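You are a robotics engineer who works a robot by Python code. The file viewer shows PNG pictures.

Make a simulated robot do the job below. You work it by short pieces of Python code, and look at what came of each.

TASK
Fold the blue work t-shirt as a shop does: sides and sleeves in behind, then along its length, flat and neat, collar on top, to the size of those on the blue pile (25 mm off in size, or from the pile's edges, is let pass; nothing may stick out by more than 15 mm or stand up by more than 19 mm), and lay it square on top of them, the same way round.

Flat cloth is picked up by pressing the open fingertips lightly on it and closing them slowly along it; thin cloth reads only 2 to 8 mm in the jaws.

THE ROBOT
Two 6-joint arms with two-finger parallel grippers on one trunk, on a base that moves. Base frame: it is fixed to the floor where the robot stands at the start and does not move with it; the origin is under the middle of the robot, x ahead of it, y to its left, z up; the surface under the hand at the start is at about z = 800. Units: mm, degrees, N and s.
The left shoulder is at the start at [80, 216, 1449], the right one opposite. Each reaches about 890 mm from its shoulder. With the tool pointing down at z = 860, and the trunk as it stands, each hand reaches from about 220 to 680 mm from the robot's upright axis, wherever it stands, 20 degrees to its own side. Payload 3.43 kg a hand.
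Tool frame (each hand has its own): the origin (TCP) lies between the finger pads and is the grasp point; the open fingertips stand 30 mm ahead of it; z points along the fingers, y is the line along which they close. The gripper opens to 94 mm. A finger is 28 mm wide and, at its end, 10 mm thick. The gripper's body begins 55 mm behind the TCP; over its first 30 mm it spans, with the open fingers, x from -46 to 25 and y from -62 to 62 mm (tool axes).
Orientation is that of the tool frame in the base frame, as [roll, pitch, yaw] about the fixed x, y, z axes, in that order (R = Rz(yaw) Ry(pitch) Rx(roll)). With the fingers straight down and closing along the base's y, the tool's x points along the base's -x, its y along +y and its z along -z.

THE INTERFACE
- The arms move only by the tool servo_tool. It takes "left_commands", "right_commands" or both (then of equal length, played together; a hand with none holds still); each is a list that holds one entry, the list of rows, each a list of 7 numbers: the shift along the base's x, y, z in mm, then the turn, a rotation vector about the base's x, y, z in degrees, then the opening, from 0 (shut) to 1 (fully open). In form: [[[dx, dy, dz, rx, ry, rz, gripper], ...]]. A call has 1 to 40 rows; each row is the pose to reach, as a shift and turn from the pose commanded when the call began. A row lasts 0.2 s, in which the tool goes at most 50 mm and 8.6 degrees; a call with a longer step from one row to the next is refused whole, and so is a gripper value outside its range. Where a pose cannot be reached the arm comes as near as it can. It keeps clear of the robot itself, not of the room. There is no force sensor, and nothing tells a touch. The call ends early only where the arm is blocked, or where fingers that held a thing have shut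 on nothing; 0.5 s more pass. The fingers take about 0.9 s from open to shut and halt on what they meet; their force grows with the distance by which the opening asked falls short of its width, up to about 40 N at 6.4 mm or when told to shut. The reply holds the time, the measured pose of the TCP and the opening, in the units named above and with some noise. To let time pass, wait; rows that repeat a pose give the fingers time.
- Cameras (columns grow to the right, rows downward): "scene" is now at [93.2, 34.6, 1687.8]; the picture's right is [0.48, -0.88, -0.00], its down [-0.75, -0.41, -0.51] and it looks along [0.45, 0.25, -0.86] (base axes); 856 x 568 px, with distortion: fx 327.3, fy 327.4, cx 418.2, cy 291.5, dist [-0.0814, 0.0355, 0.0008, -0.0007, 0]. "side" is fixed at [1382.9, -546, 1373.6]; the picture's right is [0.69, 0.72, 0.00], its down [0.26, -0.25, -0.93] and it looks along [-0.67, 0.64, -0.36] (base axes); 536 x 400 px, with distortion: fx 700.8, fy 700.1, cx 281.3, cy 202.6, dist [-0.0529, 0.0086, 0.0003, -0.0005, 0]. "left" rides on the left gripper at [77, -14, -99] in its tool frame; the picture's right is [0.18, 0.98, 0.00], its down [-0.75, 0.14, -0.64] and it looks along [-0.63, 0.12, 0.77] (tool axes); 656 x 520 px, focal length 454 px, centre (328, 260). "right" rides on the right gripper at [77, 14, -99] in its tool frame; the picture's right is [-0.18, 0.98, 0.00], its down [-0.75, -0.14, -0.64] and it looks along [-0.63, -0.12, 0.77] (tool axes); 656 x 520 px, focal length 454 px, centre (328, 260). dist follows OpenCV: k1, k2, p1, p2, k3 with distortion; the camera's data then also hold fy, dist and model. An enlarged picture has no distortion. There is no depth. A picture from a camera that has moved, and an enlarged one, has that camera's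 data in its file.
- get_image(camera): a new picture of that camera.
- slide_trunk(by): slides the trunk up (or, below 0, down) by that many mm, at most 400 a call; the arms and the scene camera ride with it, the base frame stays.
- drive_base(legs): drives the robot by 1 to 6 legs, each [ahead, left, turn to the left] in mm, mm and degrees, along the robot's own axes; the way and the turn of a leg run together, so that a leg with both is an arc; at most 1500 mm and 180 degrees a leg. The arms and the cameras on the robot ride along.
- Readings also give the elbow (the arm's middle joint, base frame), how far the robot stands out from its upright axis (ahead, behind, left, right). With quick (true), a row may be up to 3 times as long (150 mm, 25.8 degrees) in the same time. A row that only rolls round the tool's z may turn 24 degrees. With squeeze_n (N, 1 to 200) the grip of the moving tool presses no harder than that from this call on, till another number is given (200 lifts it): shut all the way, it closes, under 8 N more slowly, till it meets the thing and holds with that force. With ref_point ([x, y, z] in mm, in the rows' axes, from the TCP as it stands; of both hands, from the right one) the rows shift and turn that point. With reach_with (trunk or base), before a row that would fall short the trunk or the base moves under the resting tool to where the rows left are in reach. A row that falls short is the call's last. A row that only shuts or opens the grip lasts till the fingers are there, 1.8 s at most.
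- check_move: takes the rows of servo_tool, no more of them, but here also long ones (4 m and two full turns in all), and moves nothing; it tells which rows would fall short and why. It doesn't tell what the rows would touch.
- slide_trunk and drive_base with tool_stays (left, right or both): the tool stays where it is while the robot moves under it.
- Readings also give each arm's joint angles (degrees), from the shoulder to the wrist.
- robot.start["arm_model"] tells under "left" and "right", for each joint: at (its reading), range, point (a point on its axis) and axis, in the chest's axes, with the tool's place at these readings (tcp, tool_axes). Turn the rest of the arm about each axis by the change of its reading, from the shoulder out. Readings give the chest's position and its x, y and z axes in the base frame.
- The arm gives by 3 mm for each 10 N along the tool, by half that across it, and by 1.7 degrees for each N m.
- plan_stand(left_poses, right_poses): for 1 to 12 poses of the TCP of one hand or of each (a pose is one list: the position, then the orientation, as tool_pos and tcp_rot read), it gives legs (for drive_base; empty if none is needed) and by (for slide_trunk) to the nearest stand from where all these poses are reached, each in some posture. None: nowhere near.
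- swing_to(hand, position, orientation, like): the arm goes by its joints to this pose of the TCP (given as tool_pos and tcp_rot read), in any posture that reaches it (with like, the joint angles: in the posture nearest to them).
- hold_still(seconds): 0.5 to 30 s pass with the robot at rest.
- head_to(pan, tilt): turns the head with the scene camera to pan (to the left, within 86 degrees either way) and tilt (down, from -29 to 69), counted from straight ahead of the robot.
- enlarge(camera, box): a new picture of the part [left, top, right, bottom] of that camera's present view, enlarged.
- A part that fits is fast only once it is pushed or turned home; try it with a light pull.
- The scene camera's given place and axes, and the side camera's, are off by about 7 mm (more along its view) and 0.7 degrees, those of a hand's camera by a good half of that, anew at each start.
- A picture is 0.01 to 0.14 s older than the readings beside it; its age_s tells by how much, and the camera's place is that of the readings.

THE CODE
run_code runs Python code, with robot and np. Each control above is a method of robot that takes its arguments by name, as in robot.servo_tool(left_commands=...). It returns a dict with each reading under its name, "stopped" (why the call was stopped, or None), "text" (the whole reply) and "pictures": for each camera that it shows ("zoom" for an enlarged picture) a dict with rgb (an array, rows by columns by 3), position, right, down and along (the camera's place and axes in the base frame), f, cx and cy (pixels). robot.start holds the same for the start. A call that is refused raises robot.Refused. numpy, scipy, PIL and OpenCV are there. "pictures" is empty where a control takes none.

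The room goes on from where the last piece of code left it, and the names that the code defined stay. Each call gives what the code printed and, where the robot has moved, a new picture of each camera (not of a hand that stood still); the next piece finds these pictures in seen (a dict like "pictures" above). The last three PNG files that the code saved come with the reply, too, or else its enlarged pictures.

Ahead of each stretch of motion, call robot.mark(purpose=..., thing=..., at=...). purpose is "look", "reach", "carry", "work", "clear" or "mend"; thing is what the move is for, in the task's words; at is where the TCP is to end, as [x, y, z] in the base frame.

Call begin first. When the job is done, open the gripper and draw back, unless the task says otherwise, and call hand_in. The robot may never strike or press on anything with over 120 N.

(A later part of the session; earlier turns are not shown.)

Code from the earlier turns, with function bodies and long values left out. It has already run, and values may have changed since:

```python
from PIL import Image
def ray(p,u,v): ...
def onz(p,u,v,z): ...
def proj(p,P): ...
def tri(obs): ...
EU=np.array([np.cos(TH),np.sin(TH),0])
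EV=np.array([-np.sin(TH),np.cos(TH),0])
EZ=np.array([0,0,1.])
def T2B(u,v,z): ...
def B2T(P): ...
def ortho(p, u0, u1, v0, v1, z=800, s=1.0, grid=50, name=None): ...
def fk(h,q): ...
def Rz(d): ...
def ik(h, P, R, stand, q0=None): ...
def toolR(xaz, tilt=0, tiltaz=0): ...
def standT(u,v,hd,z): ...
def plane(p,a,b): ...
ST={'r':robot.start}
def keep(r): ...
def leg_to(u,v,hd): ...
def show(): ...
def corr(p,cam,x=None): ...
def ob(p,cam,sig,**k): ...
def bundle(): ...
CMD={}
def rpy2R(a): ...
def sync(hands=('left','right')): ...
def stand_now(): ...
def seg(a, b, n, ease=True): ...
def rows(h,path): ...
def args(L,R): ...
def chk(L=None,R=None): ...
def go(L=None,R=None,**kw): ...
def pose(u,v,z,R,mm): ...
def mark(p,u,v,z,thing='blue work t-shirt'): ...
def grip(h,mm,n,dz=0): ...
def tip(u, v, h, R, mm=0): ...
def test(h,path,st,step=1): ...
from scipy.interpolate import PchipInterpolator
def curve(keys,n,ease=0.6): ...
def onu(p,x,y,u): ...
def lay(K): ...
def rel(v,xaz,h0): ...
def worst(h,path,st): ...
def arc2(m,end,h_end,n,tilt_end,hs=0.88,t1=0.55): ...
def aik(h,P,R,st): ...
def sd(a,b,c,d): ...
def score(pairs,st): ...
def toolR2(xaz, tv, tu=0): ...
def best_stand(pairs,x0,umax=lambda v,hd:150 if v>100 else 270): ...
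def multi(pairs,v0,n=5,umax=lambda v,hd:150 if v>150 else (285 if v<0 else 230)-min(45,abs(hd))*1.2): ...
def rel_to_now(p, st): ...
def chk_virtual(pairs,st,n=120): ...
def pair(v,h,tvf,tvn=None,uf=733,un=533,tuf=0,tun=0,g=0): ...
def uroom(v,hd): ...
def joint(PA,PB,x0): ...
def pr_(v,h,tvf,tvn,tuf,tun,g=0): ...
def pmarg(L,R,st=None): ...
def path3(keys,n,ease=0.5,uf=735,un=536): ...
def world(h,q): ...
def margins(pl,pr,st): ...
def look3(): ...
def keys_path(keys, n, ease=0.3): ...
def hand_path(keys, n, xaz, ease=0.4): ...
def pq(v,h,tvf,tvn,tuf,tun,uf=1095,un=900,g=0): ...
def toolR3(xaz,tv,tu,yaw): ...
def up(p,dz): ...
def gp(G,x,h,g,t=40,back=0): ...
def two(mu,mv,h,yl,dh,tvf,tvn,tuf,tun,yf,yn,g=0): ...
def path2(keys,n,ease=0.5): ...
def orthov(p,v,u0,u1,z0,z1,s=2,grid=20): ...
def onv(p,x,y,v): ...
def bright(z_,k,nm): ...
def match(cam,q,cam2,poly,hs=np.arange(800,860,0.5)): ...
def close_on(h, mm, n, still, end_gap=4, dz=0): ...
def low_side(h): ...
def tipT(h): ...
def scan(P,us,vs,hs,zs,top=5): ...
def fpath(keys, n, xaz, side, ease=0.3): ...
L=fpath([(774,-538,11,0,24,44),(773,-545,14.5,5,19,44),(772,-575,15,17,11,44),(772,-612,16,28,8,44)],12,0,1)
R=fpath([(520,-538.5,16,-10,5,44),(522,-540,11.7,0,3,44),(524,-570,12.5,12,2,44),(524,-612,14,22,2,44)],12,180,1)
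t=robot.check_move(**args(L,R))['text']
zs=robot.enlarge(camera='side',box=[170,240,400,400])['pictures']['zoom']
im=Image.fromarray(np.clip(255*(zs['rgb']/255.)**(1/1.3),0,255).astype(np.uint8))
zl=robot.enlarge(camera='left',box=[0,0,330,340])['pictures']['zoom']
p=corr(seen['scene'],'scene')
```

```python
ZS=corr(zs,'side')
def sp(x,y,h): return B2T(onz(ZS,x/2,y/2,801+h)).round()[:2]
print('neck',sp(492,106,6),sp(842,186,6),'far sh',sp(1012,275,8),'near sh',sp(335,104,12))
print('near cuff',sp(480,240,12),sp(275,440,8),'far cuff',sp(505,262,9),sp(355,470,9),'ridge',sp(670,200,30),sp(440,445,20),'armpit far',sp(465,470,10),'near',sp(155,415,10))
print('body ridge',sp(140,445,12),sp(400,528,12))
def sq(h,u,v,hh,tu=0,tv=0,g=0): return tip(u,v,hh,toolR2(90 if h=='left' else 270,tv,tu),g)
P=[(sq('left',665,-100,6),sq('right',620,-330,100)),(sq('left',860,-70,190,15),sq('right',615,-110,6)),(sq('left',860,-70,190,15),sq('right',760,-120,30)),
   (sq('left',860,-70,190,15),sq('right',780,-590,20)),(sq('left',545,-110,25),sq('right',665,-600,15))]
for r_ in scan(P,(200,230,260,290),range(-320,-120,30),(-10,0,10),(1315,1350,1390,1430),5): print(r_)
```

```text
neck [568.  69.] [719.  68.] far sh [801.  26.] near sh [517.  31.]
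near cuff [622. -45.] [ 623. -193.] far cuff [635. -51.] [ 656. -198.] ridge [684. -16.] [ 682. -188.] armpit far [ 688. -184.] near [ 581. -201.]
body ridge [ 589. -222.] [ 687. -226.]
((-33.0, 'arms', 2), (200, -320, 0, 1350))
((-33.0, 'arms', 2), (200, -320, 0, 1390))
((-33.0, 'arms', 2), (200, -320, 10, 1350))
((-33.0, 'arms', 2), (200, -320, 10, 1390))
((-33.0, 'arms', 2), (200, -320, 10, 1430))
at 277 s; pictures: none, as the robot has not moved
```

```python
for hold in ((900,-70,160,20,25),(940,-80,120,25,30),(880,-50,180,10,35)):
  for rt in ((-20,-120),(-30,-130)):
    H=sq('left',*hold)
    P=[(sq('left',660,-100,6),sq('right',620,-330,100)),(H,sq('right',610,rt[1],8,0,rt[0]*0.3)),(H,sq('right',750,rt[1]-10,30,-10,rt[0])),
       (H,sq('right',780,-590,20)),(sq('left',545,-110,25),sq('right',665,-600,15))]
    print(hold,rt,scan(P,(200,230,260,290),range(-320,-120,30),(-10,0,10),(1315,1350,1390),2))
```

```text
(900, -70, 160, 20, 25) (-20, -120) [((1.4, 'rq6', 0), (290, -140, 10, 1390)), ((0.7, 'rq6', 0), (290, -170, 10, 1390))]
(900, -70, 160, 20, 25) (-30, -130) [((1.4, 'rq6', 0), (290, -140, 10, 1390)), ((0.9, 'rq6', 0), (200, -200, -10, 1390))]
(940, -80, 120, 25, 30) (-20, -120) [((1.4, 'rq6', 0), (290, -140, 10, 1390)), ((0.7, 'rq6', 0), (290, -170, 10, 1390))]
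(940, -80, 120, 25, 30) (-30, -130) [((1.4, 'rq6', 0), (290, -140, 10, 1390)), ((0.9, 'rq6', 0), (200, -200, -10, 1390))]
(880, -50, 180, 10, 35) (-20, -120) [((1.4, 'rq6', 0), (290, -140, 10, 1390)), ((0.7, 'rq6', 0), (290, -170, 10, 1390))]
(880, -50, 180, 10, 35) (-30, -130) [((1.4, 'rq6', 0), (290, -140, 10, 1390)), ((0.9, 'rq6', 0), (200, -200, -10, 1390))]
at 277 s; pictures: none, as the robot has not moved
```

```python
H=sq('left',910,-75,150,20,28)
P=[(sq('left',660,-100,6),sq('right',660,-400,90,10)),(H,sq('right',610,-125,8,0,-5)),(H,sq('right',750,-135,30,-5,-25)),
       (H,sq('right',780,-590,20)),(sq('left',545,-110,25,10),sq('right',665,-600,15))]
res=scan(P,(170,200,230,260),range(-320,-120,30),(-10,0,10),(1315,1350,1390,1430),8)
for r_ in res: print(r_)
for x in ((200,-200,0,1390),(200,-200,0,1350),(200,-230,0,1315),(170,-200,0,1315),(170,-200,0,1350)):
    print(x,[score([p],standT(*x))[:2] for p in P])
```

```text
((66.5, 'rin', 1), (260, -260, 10, 1430))
((65.5, 'lin', 4), (260, -170, 0, 1430))
((65.0, 'rcol', 0), (260, -230, 10, 1430))
((57.6, 'rin', 1), (260, -200, 0, 1430))
((56.2, 'rcol', 0), (260, -200, 10, 1430))
((54.2, 'lreach', 3), (230, -200, 10, 1430))
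((54.1, 'rin', 1), (260, -290, 10, 1430))
((53.6, 'lreach', 3), (230, -170, 10, 1430))
(200, -200, 0, 1390) [(44.4, 'rq6'), (79.1, 'lreach'), (53.0, 'rreach'), (54.5, 'rreach'), (67.2, 'rq6')]
(200, -200, 0, 1350) [(15.0, 'rq6'), (57.3, 'rq6'), (74.2, 'rreach'), (71.1, 'rq6'), (39.1, 'rq6')]
(200, -230, 0, 1315) [(-11.1, 'rq6'), (38.8, 'rq6'), (81.2, 'rreach'), (42.8, 'rq6'), (12.5, 'rq6')]
(170, -200, 0, 1315) [(-6.3, 'rq6'), (38.5, 'rq6'), (65.9, 'rreach'), (62.2, 'rq6'), (22.2, 'rq6')]
(170, -200, 0, 1350) [(18.8, 'rq6'), (62.4, 'rq6'), (49.7, 'rreach'), (49.9, 'rreach'), (45.9, 'rq6')]
at 277 s; pictures: none, as the robot has not moved
```

```python
mark('mend',640,10,960)
r=keep(robot.slide_trunk(by=75)); sync(); show()
stN=standT(220,-200,0,ST['r']['chest position'][2])
pl=rel_to_now(sq('left',640,20,135,8,0,50),stN); pr=rel_to_now(sq('right',660,-410,115,10,0,50),stN)
print(B2T(pl[0]).round(),B2T(pr[0]).round())
L=seg(CMD['left'],pl,13); R=seg(CMD['right'],pr,13)
print(pmarg(L,R)); t=robot.check_move(**args(L,R))['text']; print(t)
if 'every row' in t:
    r=go(L,R)
    r=keep(robot.drive_base(legs=[leg_to(220,-200,0)])); sync(); show(); print(tipT('left').round(),tipT('right').round())
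```

```text
t 278.9 stand [ 149.9 -132.5] -46.2 chest z 1389.4 head [14.0, 56.0]
left [ 767.9 -618.   927.5] [152.0, -7.1, 23.8] open 44.5 q [-5.4, 50.7, 0.0, 31.2, 12.5, -55.4, -131.1] elbow [ 547. -281. 1189.]
right [ 523.6 -621.5  924.6] [-158.3, 1.7, -159.3] open 43.7 q [-22.7, 26.5, 0.0, 76.2, -19.0, -91.8, -26.2] elbow [ 225. -419. 1082.]
[ 593. -283.  966.] [ 296. -594.  946.]
(-0.6, 'lq6', 12)
every row is in reach
left err [-0.4  0.4  0.3] 0.4 open 50.4
right err [0.2 0.1 1. ] 0.5 open 49.8
t 284.8 stand [ 214.3 -201.3] -0.1 chest z 1389.4 head [14.0, 56.0]
left [634.   13.5 966.7] [171.8, 0.3, 109.3] open 50.4 q [1.0, -2.5, 0.0, 125.8, 0.5, -115.2, -91.0] elbow [ 320.   12. 1026.]
right [ 649.4 -416.4  946.9] [-169.7, 0.3, -70.8] open 49.8 q [-0.9, -2.2, 0.0, 121.4, 0.1, -108.9, -88.7] elbow [ 318. -419. 1026.]
[638.  13. 136.] [ 655. -416.  116.]
at 285 s; pictures: scene, right, left, side
```

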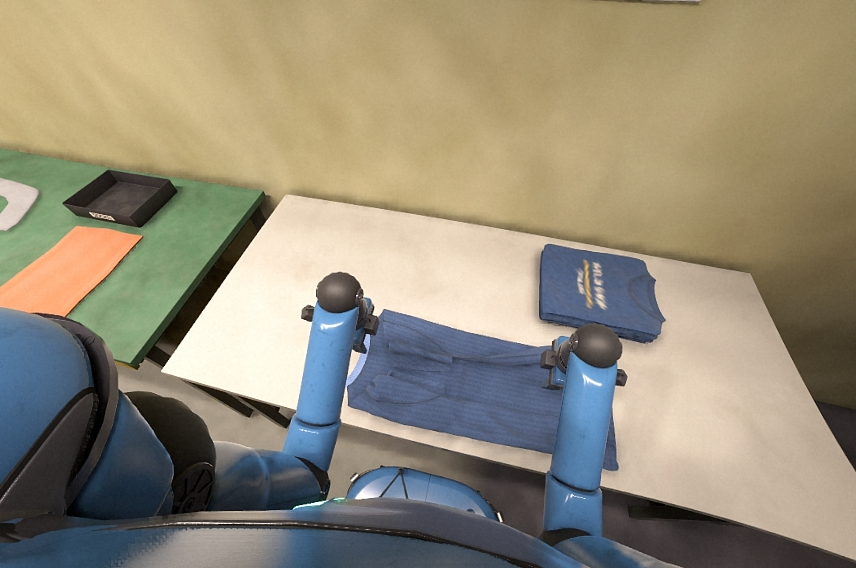

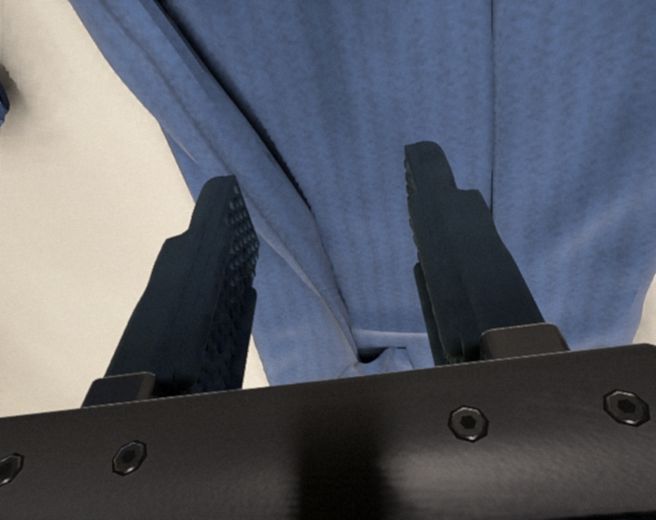

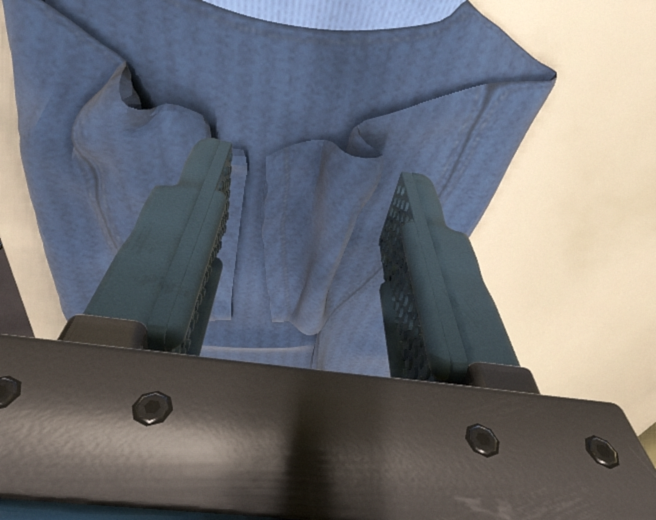

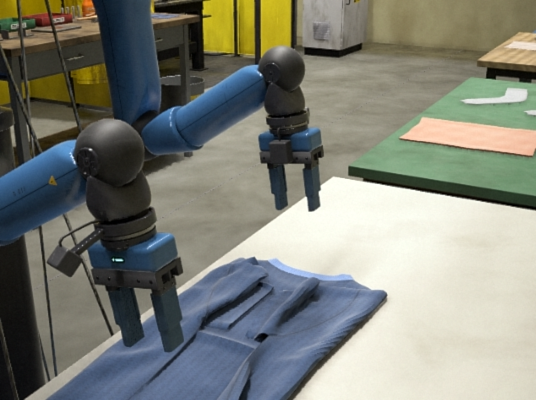

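```python
zc=robot.enlarge(camera='scene',box=[335,290,640,490])['pictures']['zoom']; ZC=corr(zc,'scene')
im=ortho(ZC,440,900,-680,120,z=810,s=1.6); Image.fromarray(np.clip(255*(im/255.)**(1/1.2),0,255).astype(np.uint8)).save('a.png')
zl=robot.enlarge(camera='left',box=[30,0,560,400])['pictures']['zoom']; ZL=corr(zl,'left')
im=ortho(ZL,480,820,-260,100,z=810,s=2.6,grid=20); Image.fromarray(np.clip(255*(im/255.)**(1/1.3),0,255).astype(np.uint8)).save('b.png')
zc2=robot.enlarge(camera='scene',box=[345,300,485,430])['pictures']['zoom']; bright(zc2,1.3,'c.png')
```

```text
at 285 s; pictures: a.png, b.png, c.png
```

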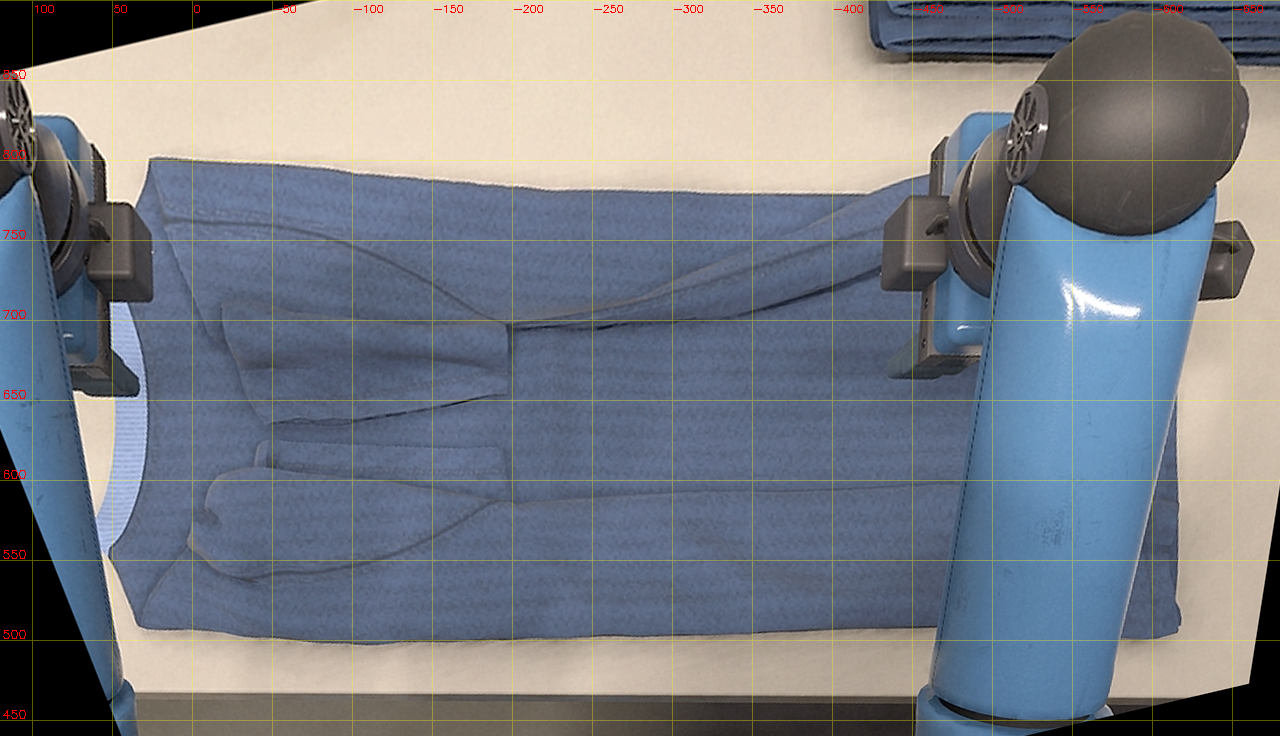

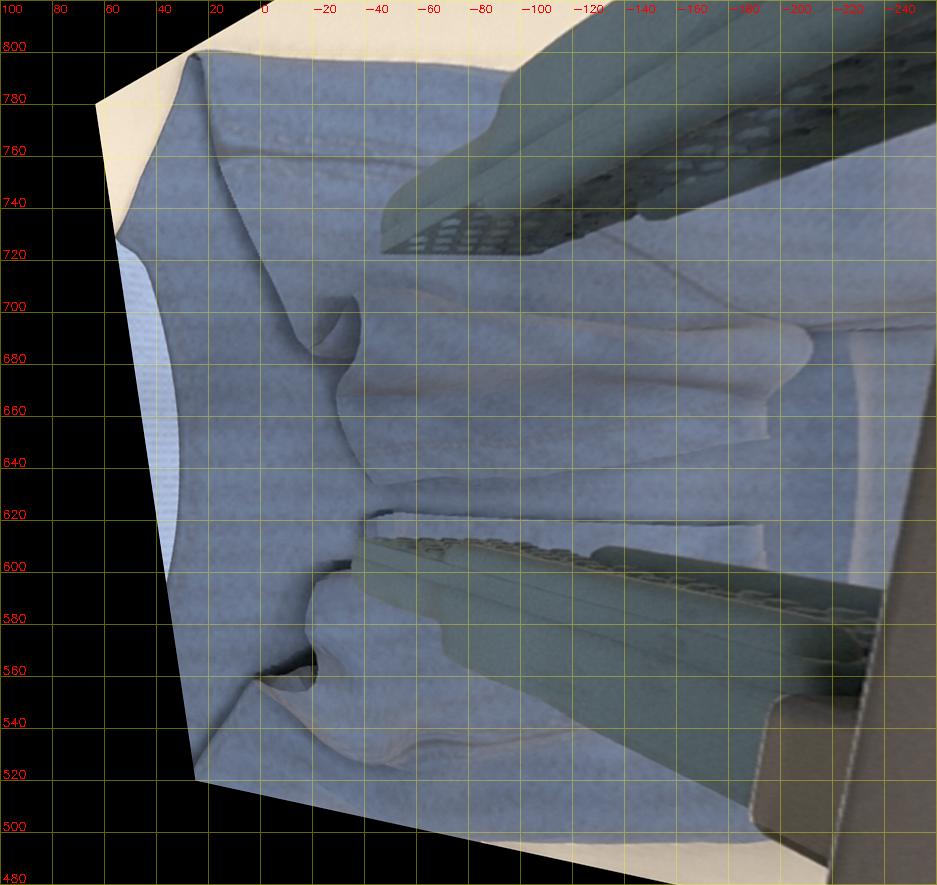

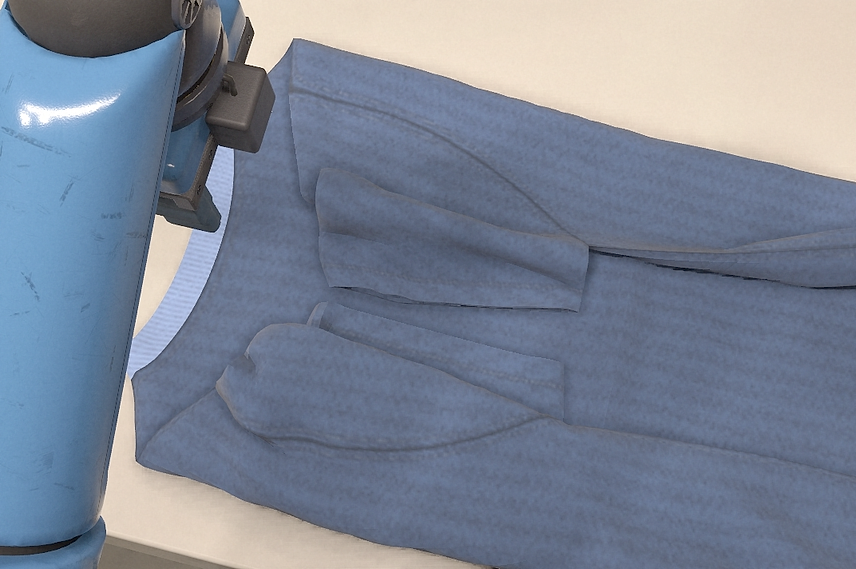

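```python
a=tipT('left')
L=hand_path([(*a,0,8,50),(648,-60,70,0,4,38),(650.5,-87,30,0,0,33),(650.5,-88,7.2,0,0,33)],10,90)
R=[[CMD['right'][0],CMD['right'][1],CMD['right'][2]]]*10
print(pmarg(L,R)); t=robot.check_move(**args(L,None))['text']; print(t)
if 'every row' in t:
    mark('mend',650.5,-88,838)
    r=go(L,None)
    zl=robot.enlarge(camera='left',box=[130,60,530,380])['pictures']['zoom']; bright(zl,2,'b.png')
    zs=robot.enlarge(camera='side',box=[190,240,350,360])['pictures']['zoom']; bright(zs,1.5,'a.png')
```

```text
(3.2, 'lq6', 0)
every row is in reach
left err [ 1.1 -0.5 -0.4] 0.1 open 33.3
at 289 s; pictures: scene, left, side, b.png, a.png
```

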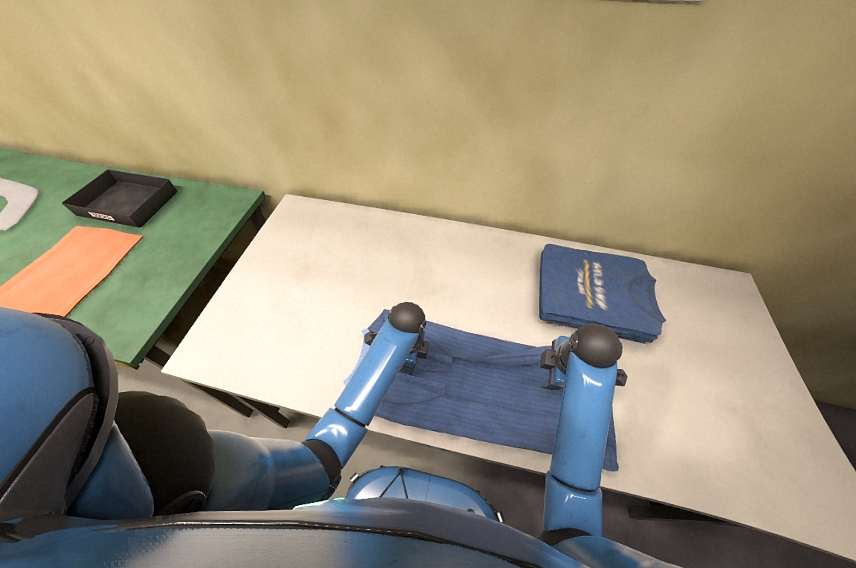

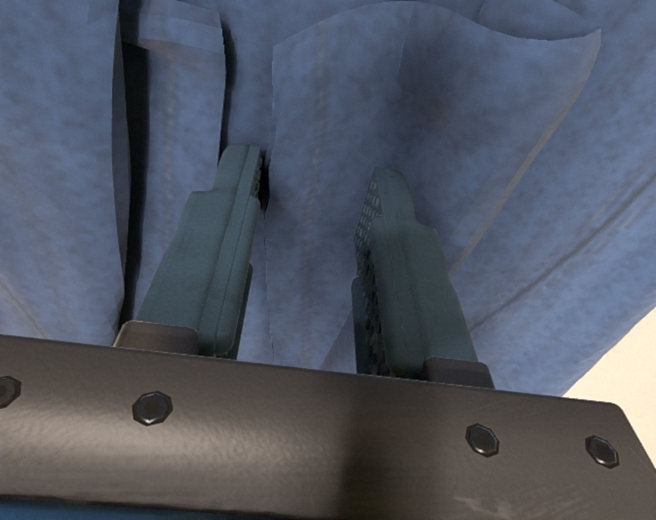

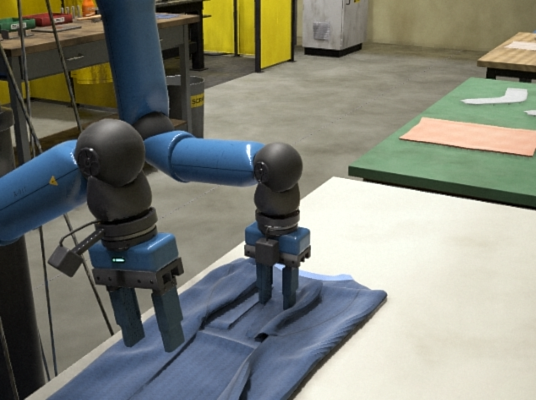

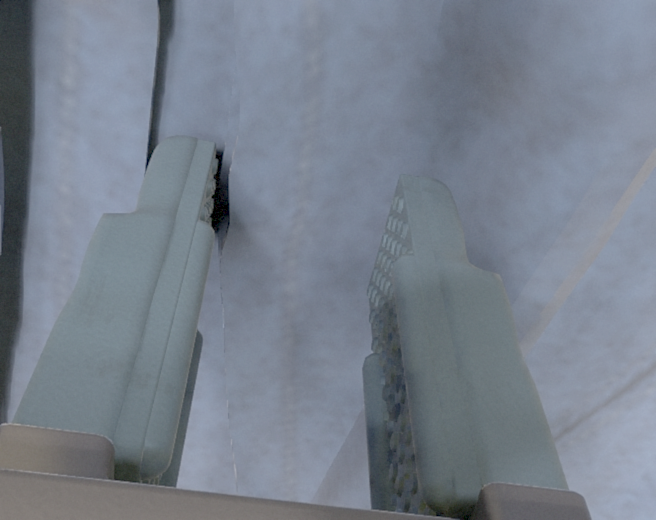

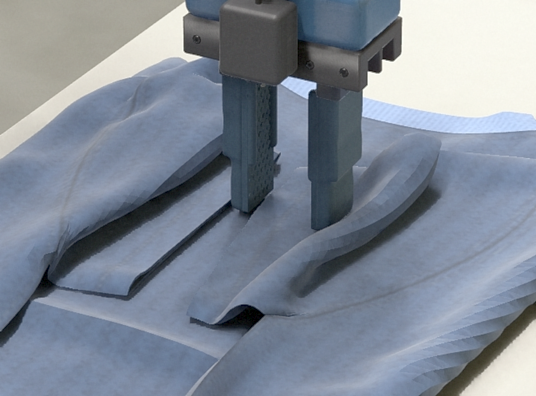

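```python
def side_u(h,s): return int(s*np.sign(CMD[h][1][:,1]@EU))
a0=[CMD['left'][0]-EZ*1.6,CMD['left'][1],CMD['left'][2]]
sv=CMD['left']; CMD['left']=a0; L=[a0]+close_on('left',0,9,side_u('left',1),3); CMD['left']=sv
L+=[L[-1]]*2
mark('mend',665,-88,837)
r=go(L,None,squeeze_n=25)
zl=robot.enlarge(camera='left',box=[130,60,530,380])['pictures']['zoom']; bright(zl,2,'b.png')
zs=robot.enlarge(camera='side',box=[190,240,350,360])['pictures']['zoom']; bright(zs,1.5,'a.png')
```

```text
left err [ 1.6 -0.6  0.2] 0.1 open 3.6
at 292 s; pictures: scene, left, side, b.png, a.png
```

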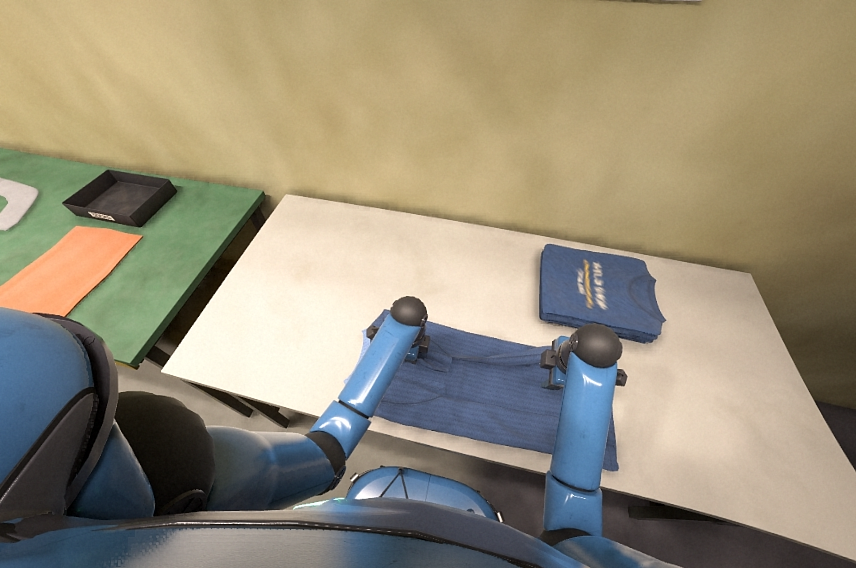

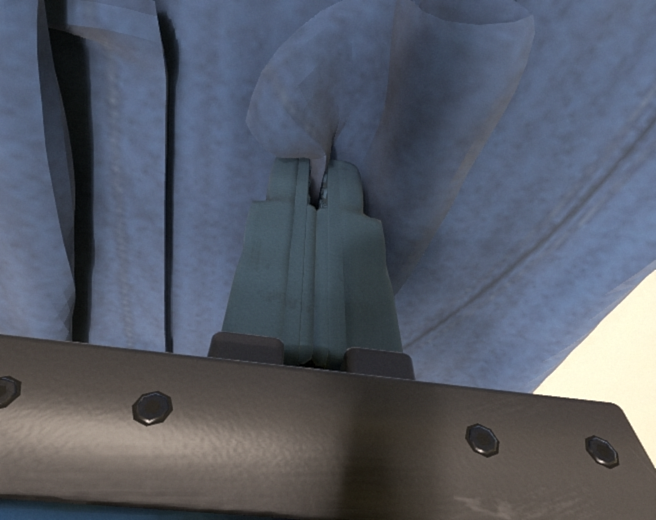

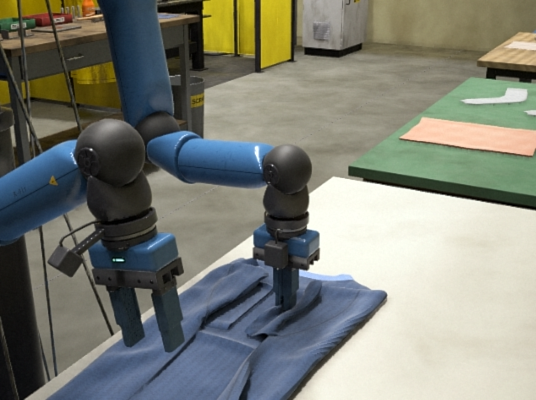

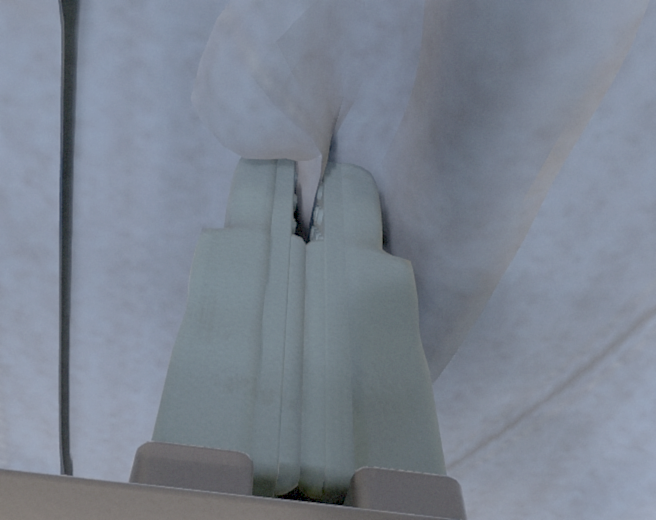

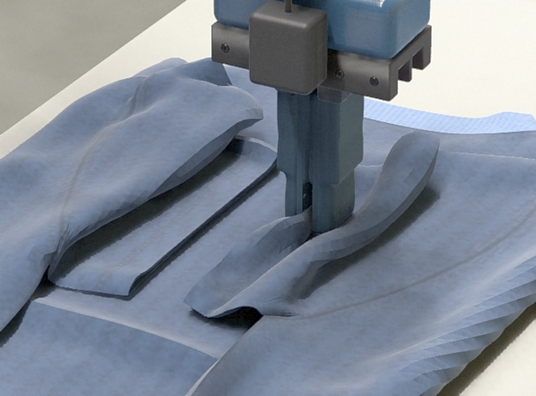

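```python
a=tipT('left'); b=tipT('right')
L=hand_path([(*a,0,0,0),(670,-88,45,3,2,0),(735,-82,115,13,9,0),(830,-72,132,24,16,0)],11,90)
L+=[L[-1]]*5
R=[CMD['right']]*4+hand_path([(*b,0,10,50),(640,-250,90,-4,6,44),(632,-130,55,-6,1,38),(630,-98,34,-6,0,36)],12,270)
print(pmarg(L,R)); t=robot.check_move(**args(L,R))['text']; print(t)
if 'every row' in t:
    mark('mend',830,-60,960)
    r=go(L,R)
    zr=robot.enlarge(camera='right',box=[130,20,560,380])['pictures']['zoom']; bright(zr,2,'b.png')
    zs=robot.enlarge(camera='side',box=[170,190,420,400])['pictures']['zoom']; bright(zs,1.5,'a.png')
```

```text
(23.1, 'rq6', 4)
every row is in reach
left err [ 2.  -0.4 -0.3] 0.2 open 3.6
right err [ 1.   0.8 -0.2] 0.2 open 37.8
at 295 s; pictures: scene, right, left, side, b.png, a.png
```

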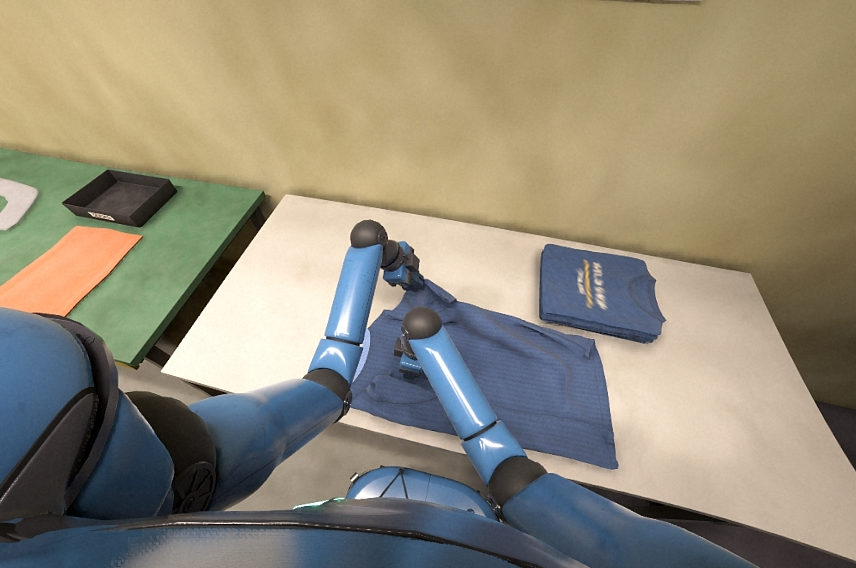

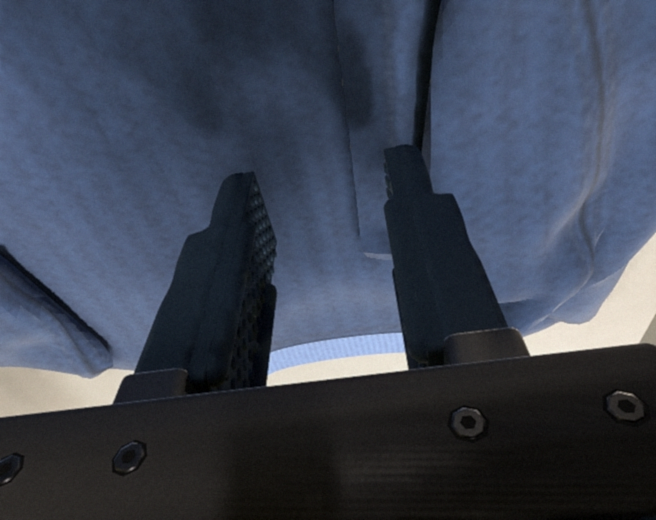

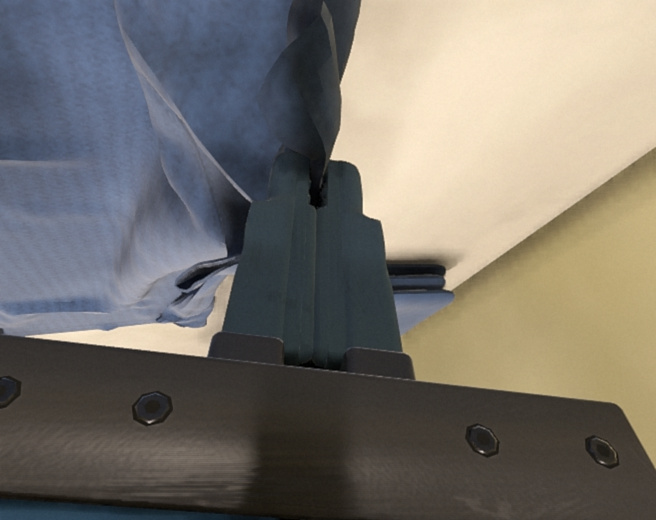

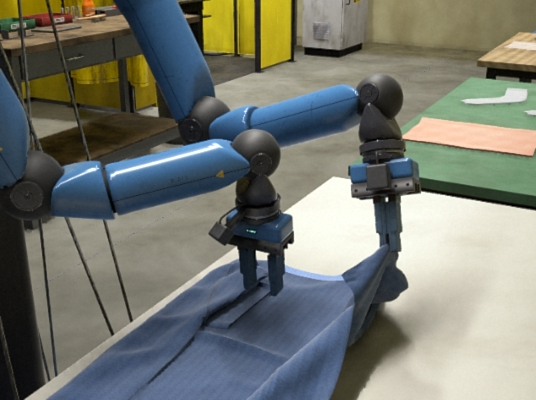

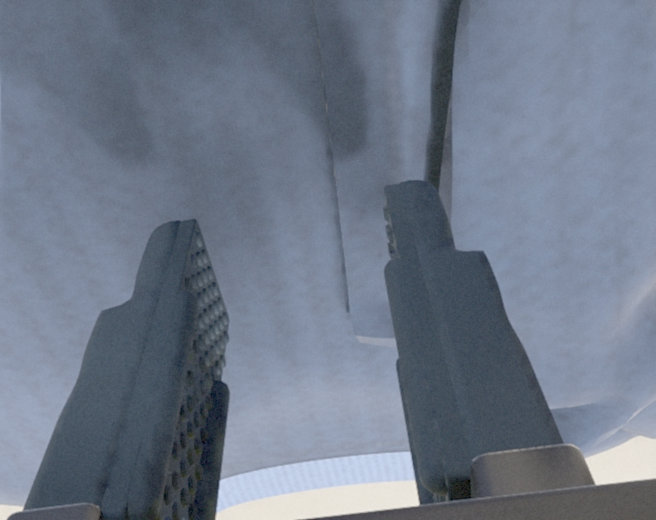

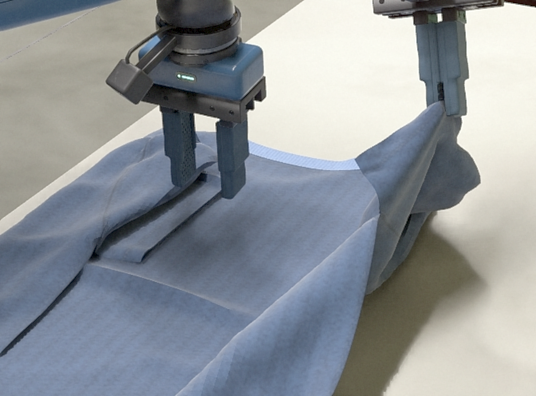

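```python
R_=corr(seen['right'],'right')
e=[B2T(onz(R_,*q,810)).round(1) for q in ((338,60),(349,140),(360,235))]; print(e, B2T(onz(R_,430,120,822)).round())
ue=float(np.interp(-98,[x[1] for x in e],[x[0] for x in e])); print(ue)
uc=ue-5
R=hand_path([(630,-98,34,-6,0,36),(uc+12,-98,17,-2,0,36),(uc+2,-98,11,0,0,36),(uc,-98,5.8,0,0,36)],6,270)
t=robot.check_move(**args(None,R))['text']; print(t)
if 'every row' in t and abs(ue-620)<6:
    mark('mend',uc,-98,837)
    r=go(None,R)
    zr=robot.enlarge(camera='right',box=[130,20,560,380])['pictures']['zoom']; bright(zr,2,'b.png')
    zs=robot.enlarge(camera='side',box=[170,240,330,360])['pictures']['zoom']; bright(zs,1.5,'a.png')
```

```text
[array([ 619.4, -128.9,  810. ]), array([ 620.2, -100.1,  810. ]), array([622.5, -53.1, 810. ])] [ 593. -110.  822.]
620.3027659574468
every row is in reach
right err [ 1.1  0.4 -0.1] 0.3 open 37.8
at 297 s; pictures: scene, right, side, b.png, a.png
```

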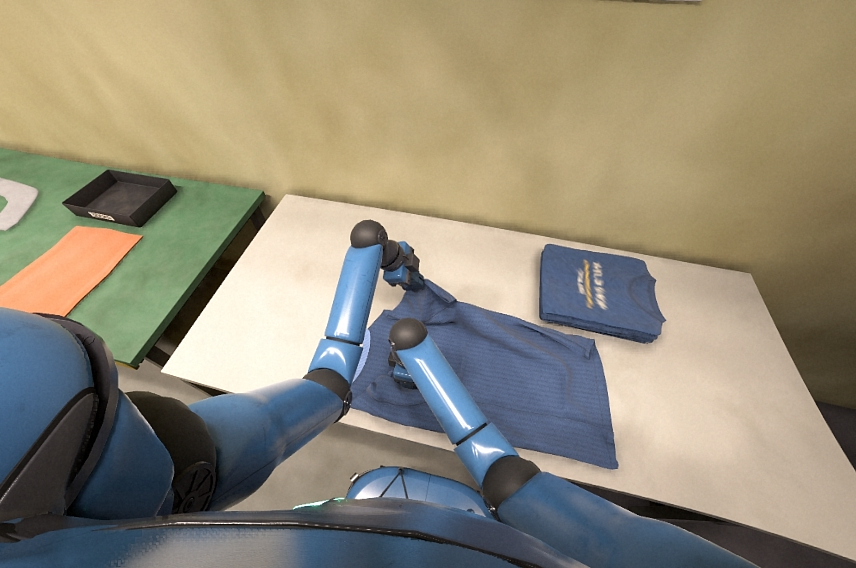

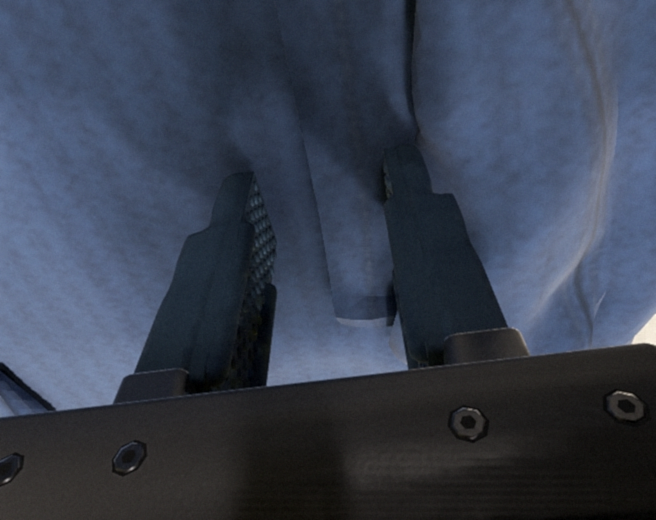

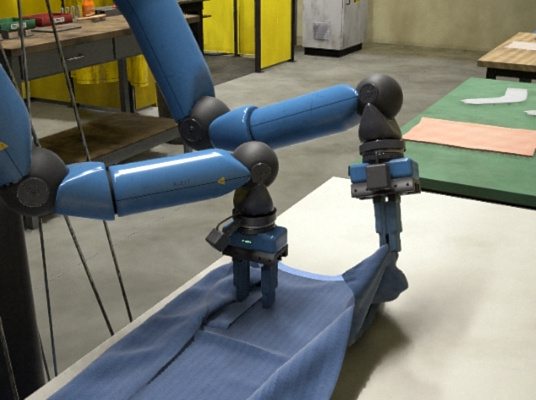

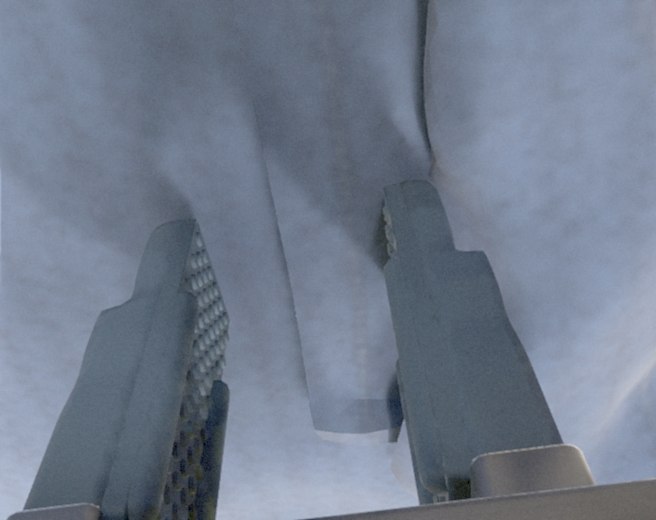

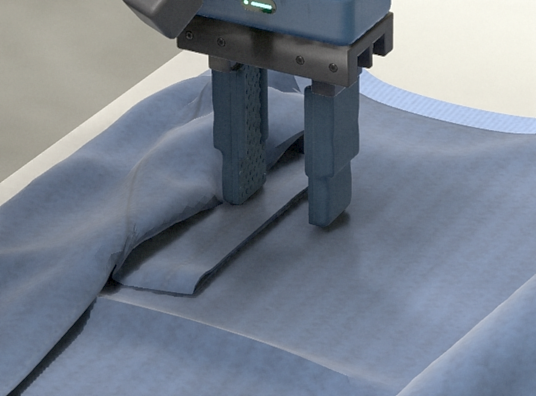

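```python
CMD['right'][2]=37.8/94
R=close_on('right',0,9,side_u('right',-1),3); R+=[R[-1]]*2
mark('mend',680,-110,848)
r=go(None,R,squeeze_n=25)
if r['right_opening']>1.2:
    b=tipT('right'); print(b)
    K=np.array([(*b,0),(b[0]+8,-99,19,-3),(645,-104,22,-14),(678,-110,17,-24)])
    d=np.r_[0,np.cumsum(np.linalg.norm(np.diff(K[:,:3],axis=0),axis=1))]; f=PchipInterpolator(d/d[-1],K); tt=np.arange(1,10)/9
    R=[tip(u,v,h,toolR3(270,-8*s,0,y),0) for (u,v,h,y),s in zip(f(0.6*tt+0.4*(0.5-0.5*np.cos(np.pi*tt))),tt)]
    print(pmarg([CMD['left']]*9,R)); t=robot.check_move(**args(None,R))['text']; print(t)
    if 'every row' in t: r=go(None,R)
zs=robot.enlarge(camera='side',box=[150,220,390,400])['pictures']['zoom']; bright(zs,1.5,'a.png')
zc=robot.enlarge(camera='scene',box=[340,290,490,440])['pictures']['zoom']; bright(zc,1.3,'b.png')
```

```text
right err [0.6 0.5 0.1] 0.2 open 2.5
[597.90276596 -98.           5.8       ]
(31.2, 'arms', 0)
every row is in reach
right err [ 1.1  0.2 -0.3] 0.2 open 2.5
at 303 s; pictures: scene, right, side, a.png, b.png
```

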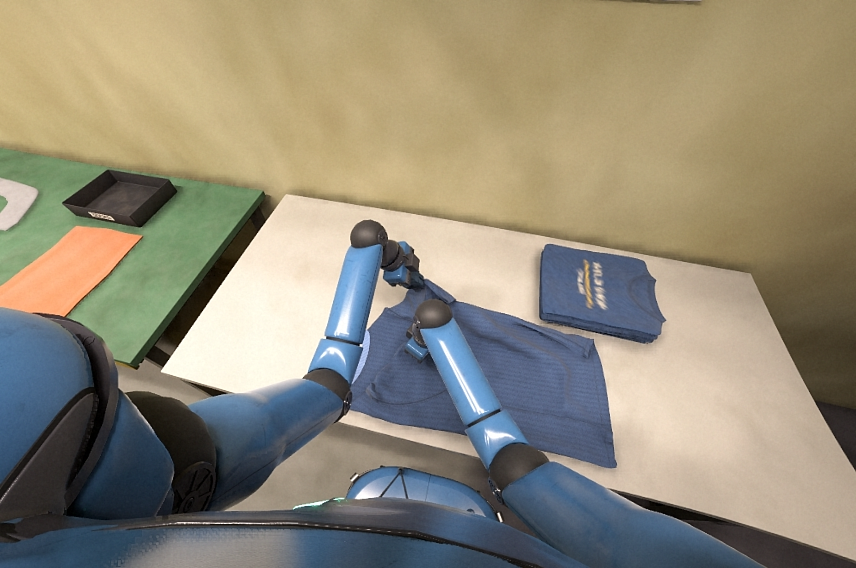

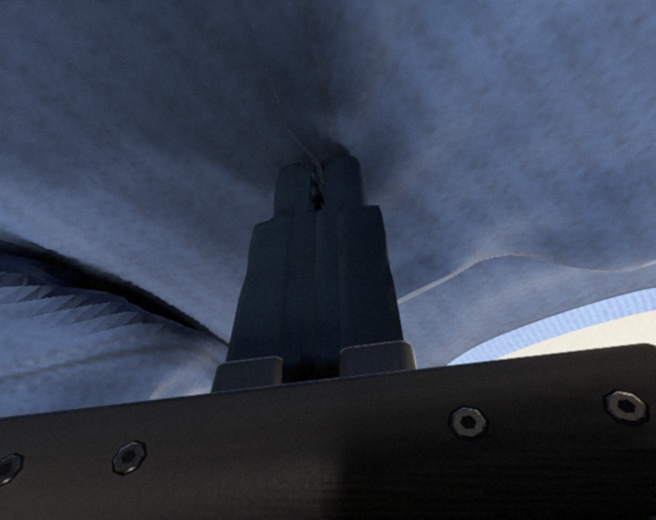

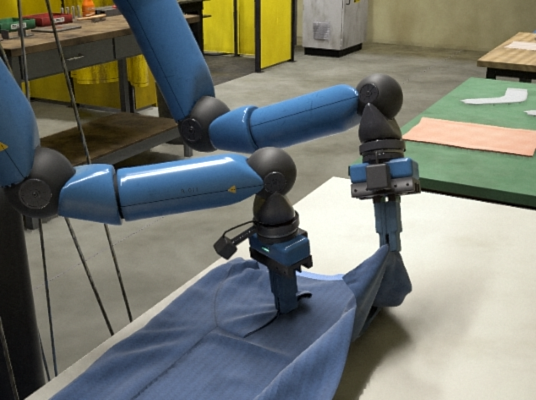

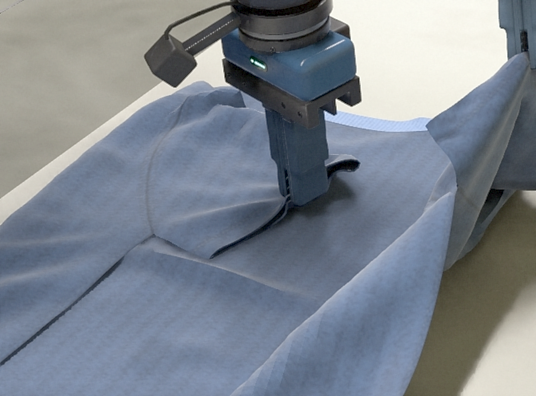

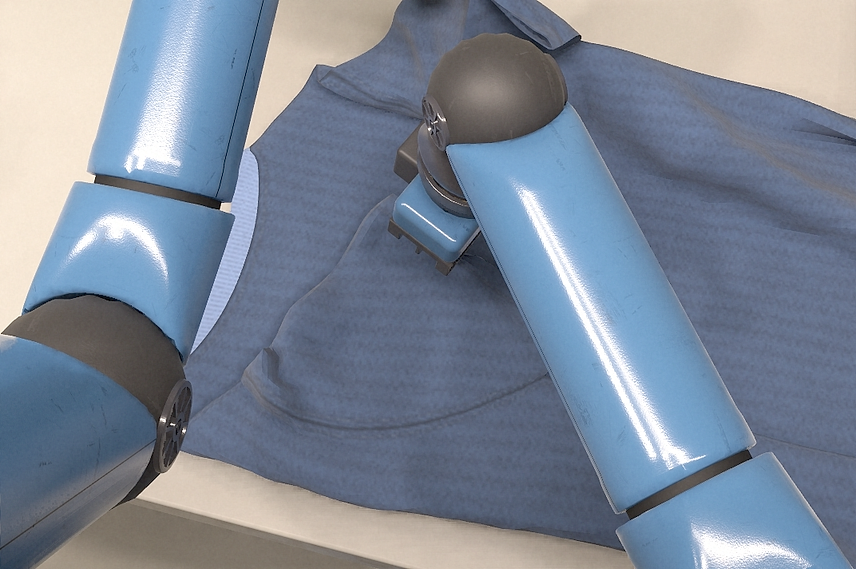

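```python
zc=robot.enlarge(camera='scene',box=[335,290,640,490])['pictures']['zoom']; ZC=corr(zc,'scene')
im=ortho(ZC,440,900,-680,120,z=810,s=1.6); Image.fromarray(np.clip(255*(im/255.)**(1/1.2),0,255).astype(np.uint8)).save('a.png')
zc2=robot.enlarge(camera='scene',box=[345,335,445,435])['pictures']['zoom']; im=ortho(corr(zc2,'scene'),470,760,-220,90,z=812,s=3,grid=20); Image.fromarray(np.clip(255*(im/255.)**(1/1.2),0,255).astype(np.uint8)).save('b.png')
zs=robot.enlarge(camera='side',box=[190,245,310,335])['pictures']['zoom']; bright(zs,1.5,'c.png')
```

```text
at 303 s; pictures: a.png, b.png, c.png
```

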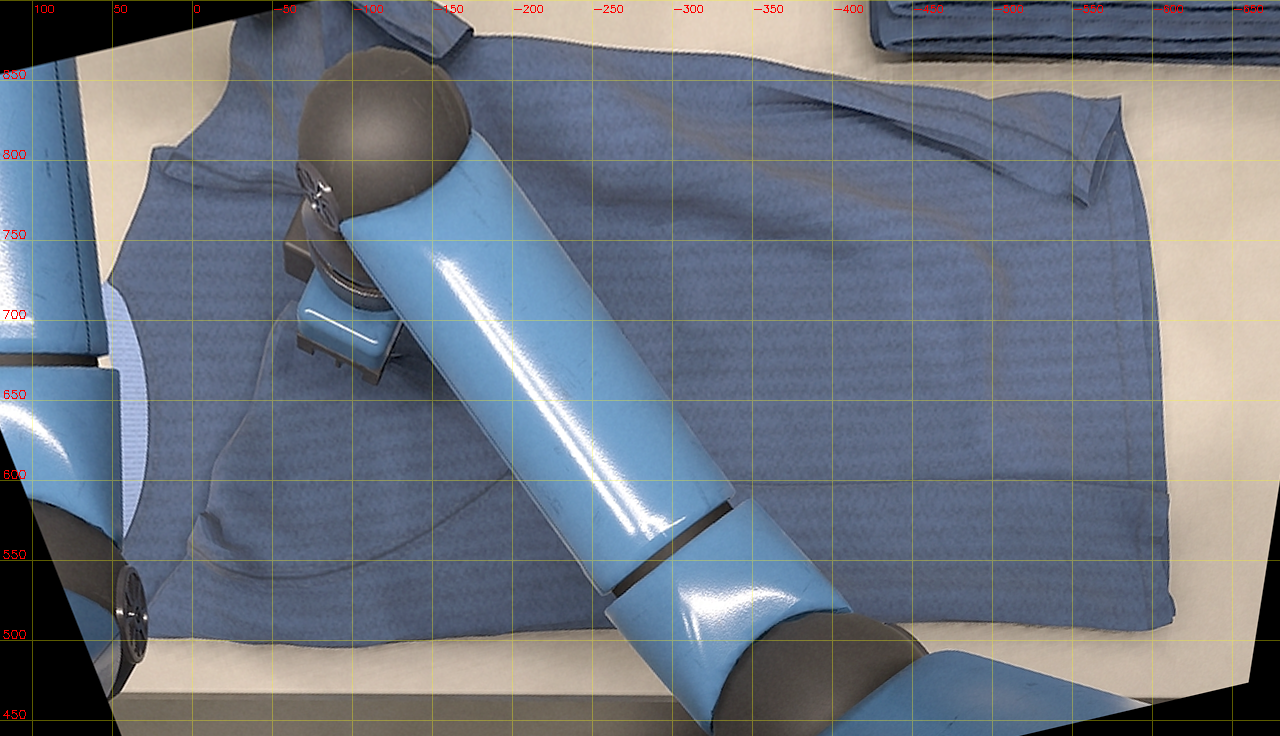

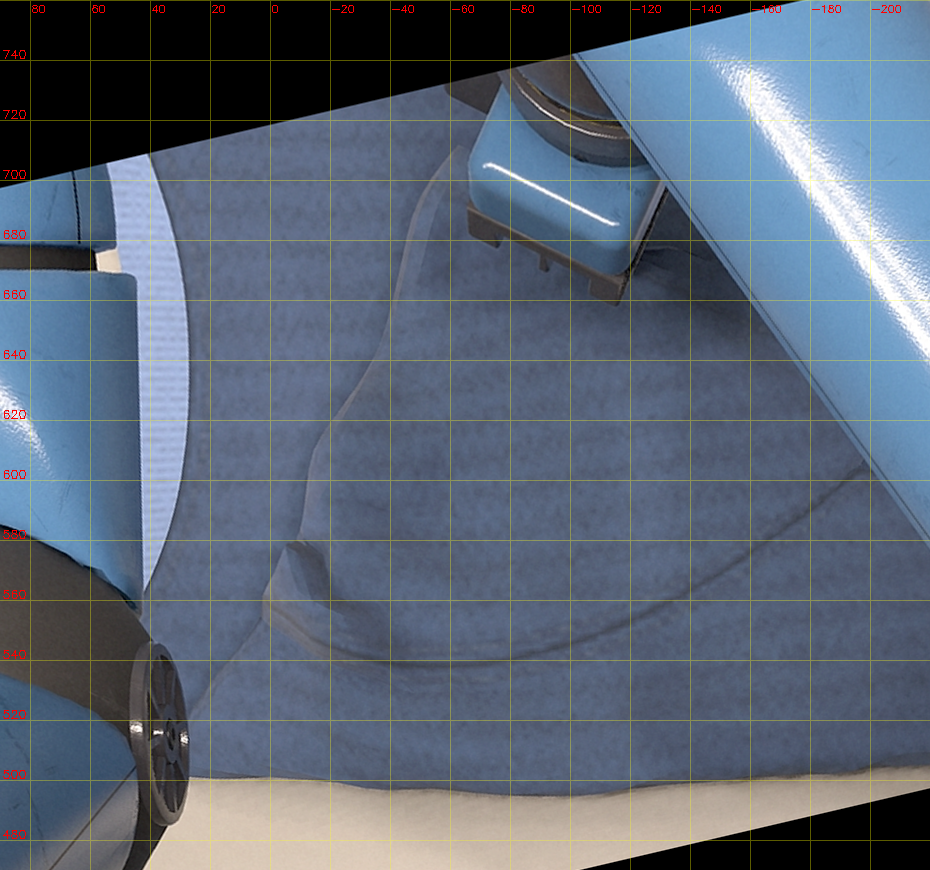

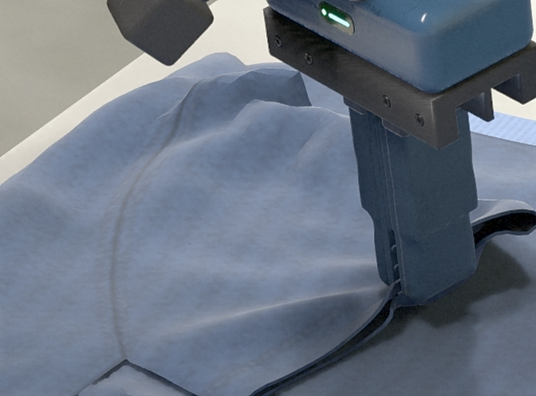

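```python
R=seg(CMD['right'],tip(698,-136,16,toolR3(270,-8,4,-32),0),6)
print(pmarg([CMD['left']]*6,R)); t=robot.check_move(**args(None,R))['text']; print(t)
mark('mend',698,-138,847)
if 'every row' in t: r=go(None,R)
zc2=robot.enlarge(camera='scene',box=[345,325,455,435])['pictures']['zoom']; im=ortho(corr(zc2,'scene'),470,780,-240,90,z=812,s=3,grid=20); Image.fromarray(np.clip(255*(im/255.)**(1/1.2),0,255).astype(np.uint8)).save('b.png')
zs=robot.enlarge(camera='side',box=[150,220,390,400])['pictures']['zoom']; bright(zs,1.5,'c.png')
```

```text
(44.5, 'arms', 0)
every row is in reach
right err [0.9 0.3 0.3] 0.3 open 2.2
at 304 s; pictures: scene, right, side, b.png, c.png
```

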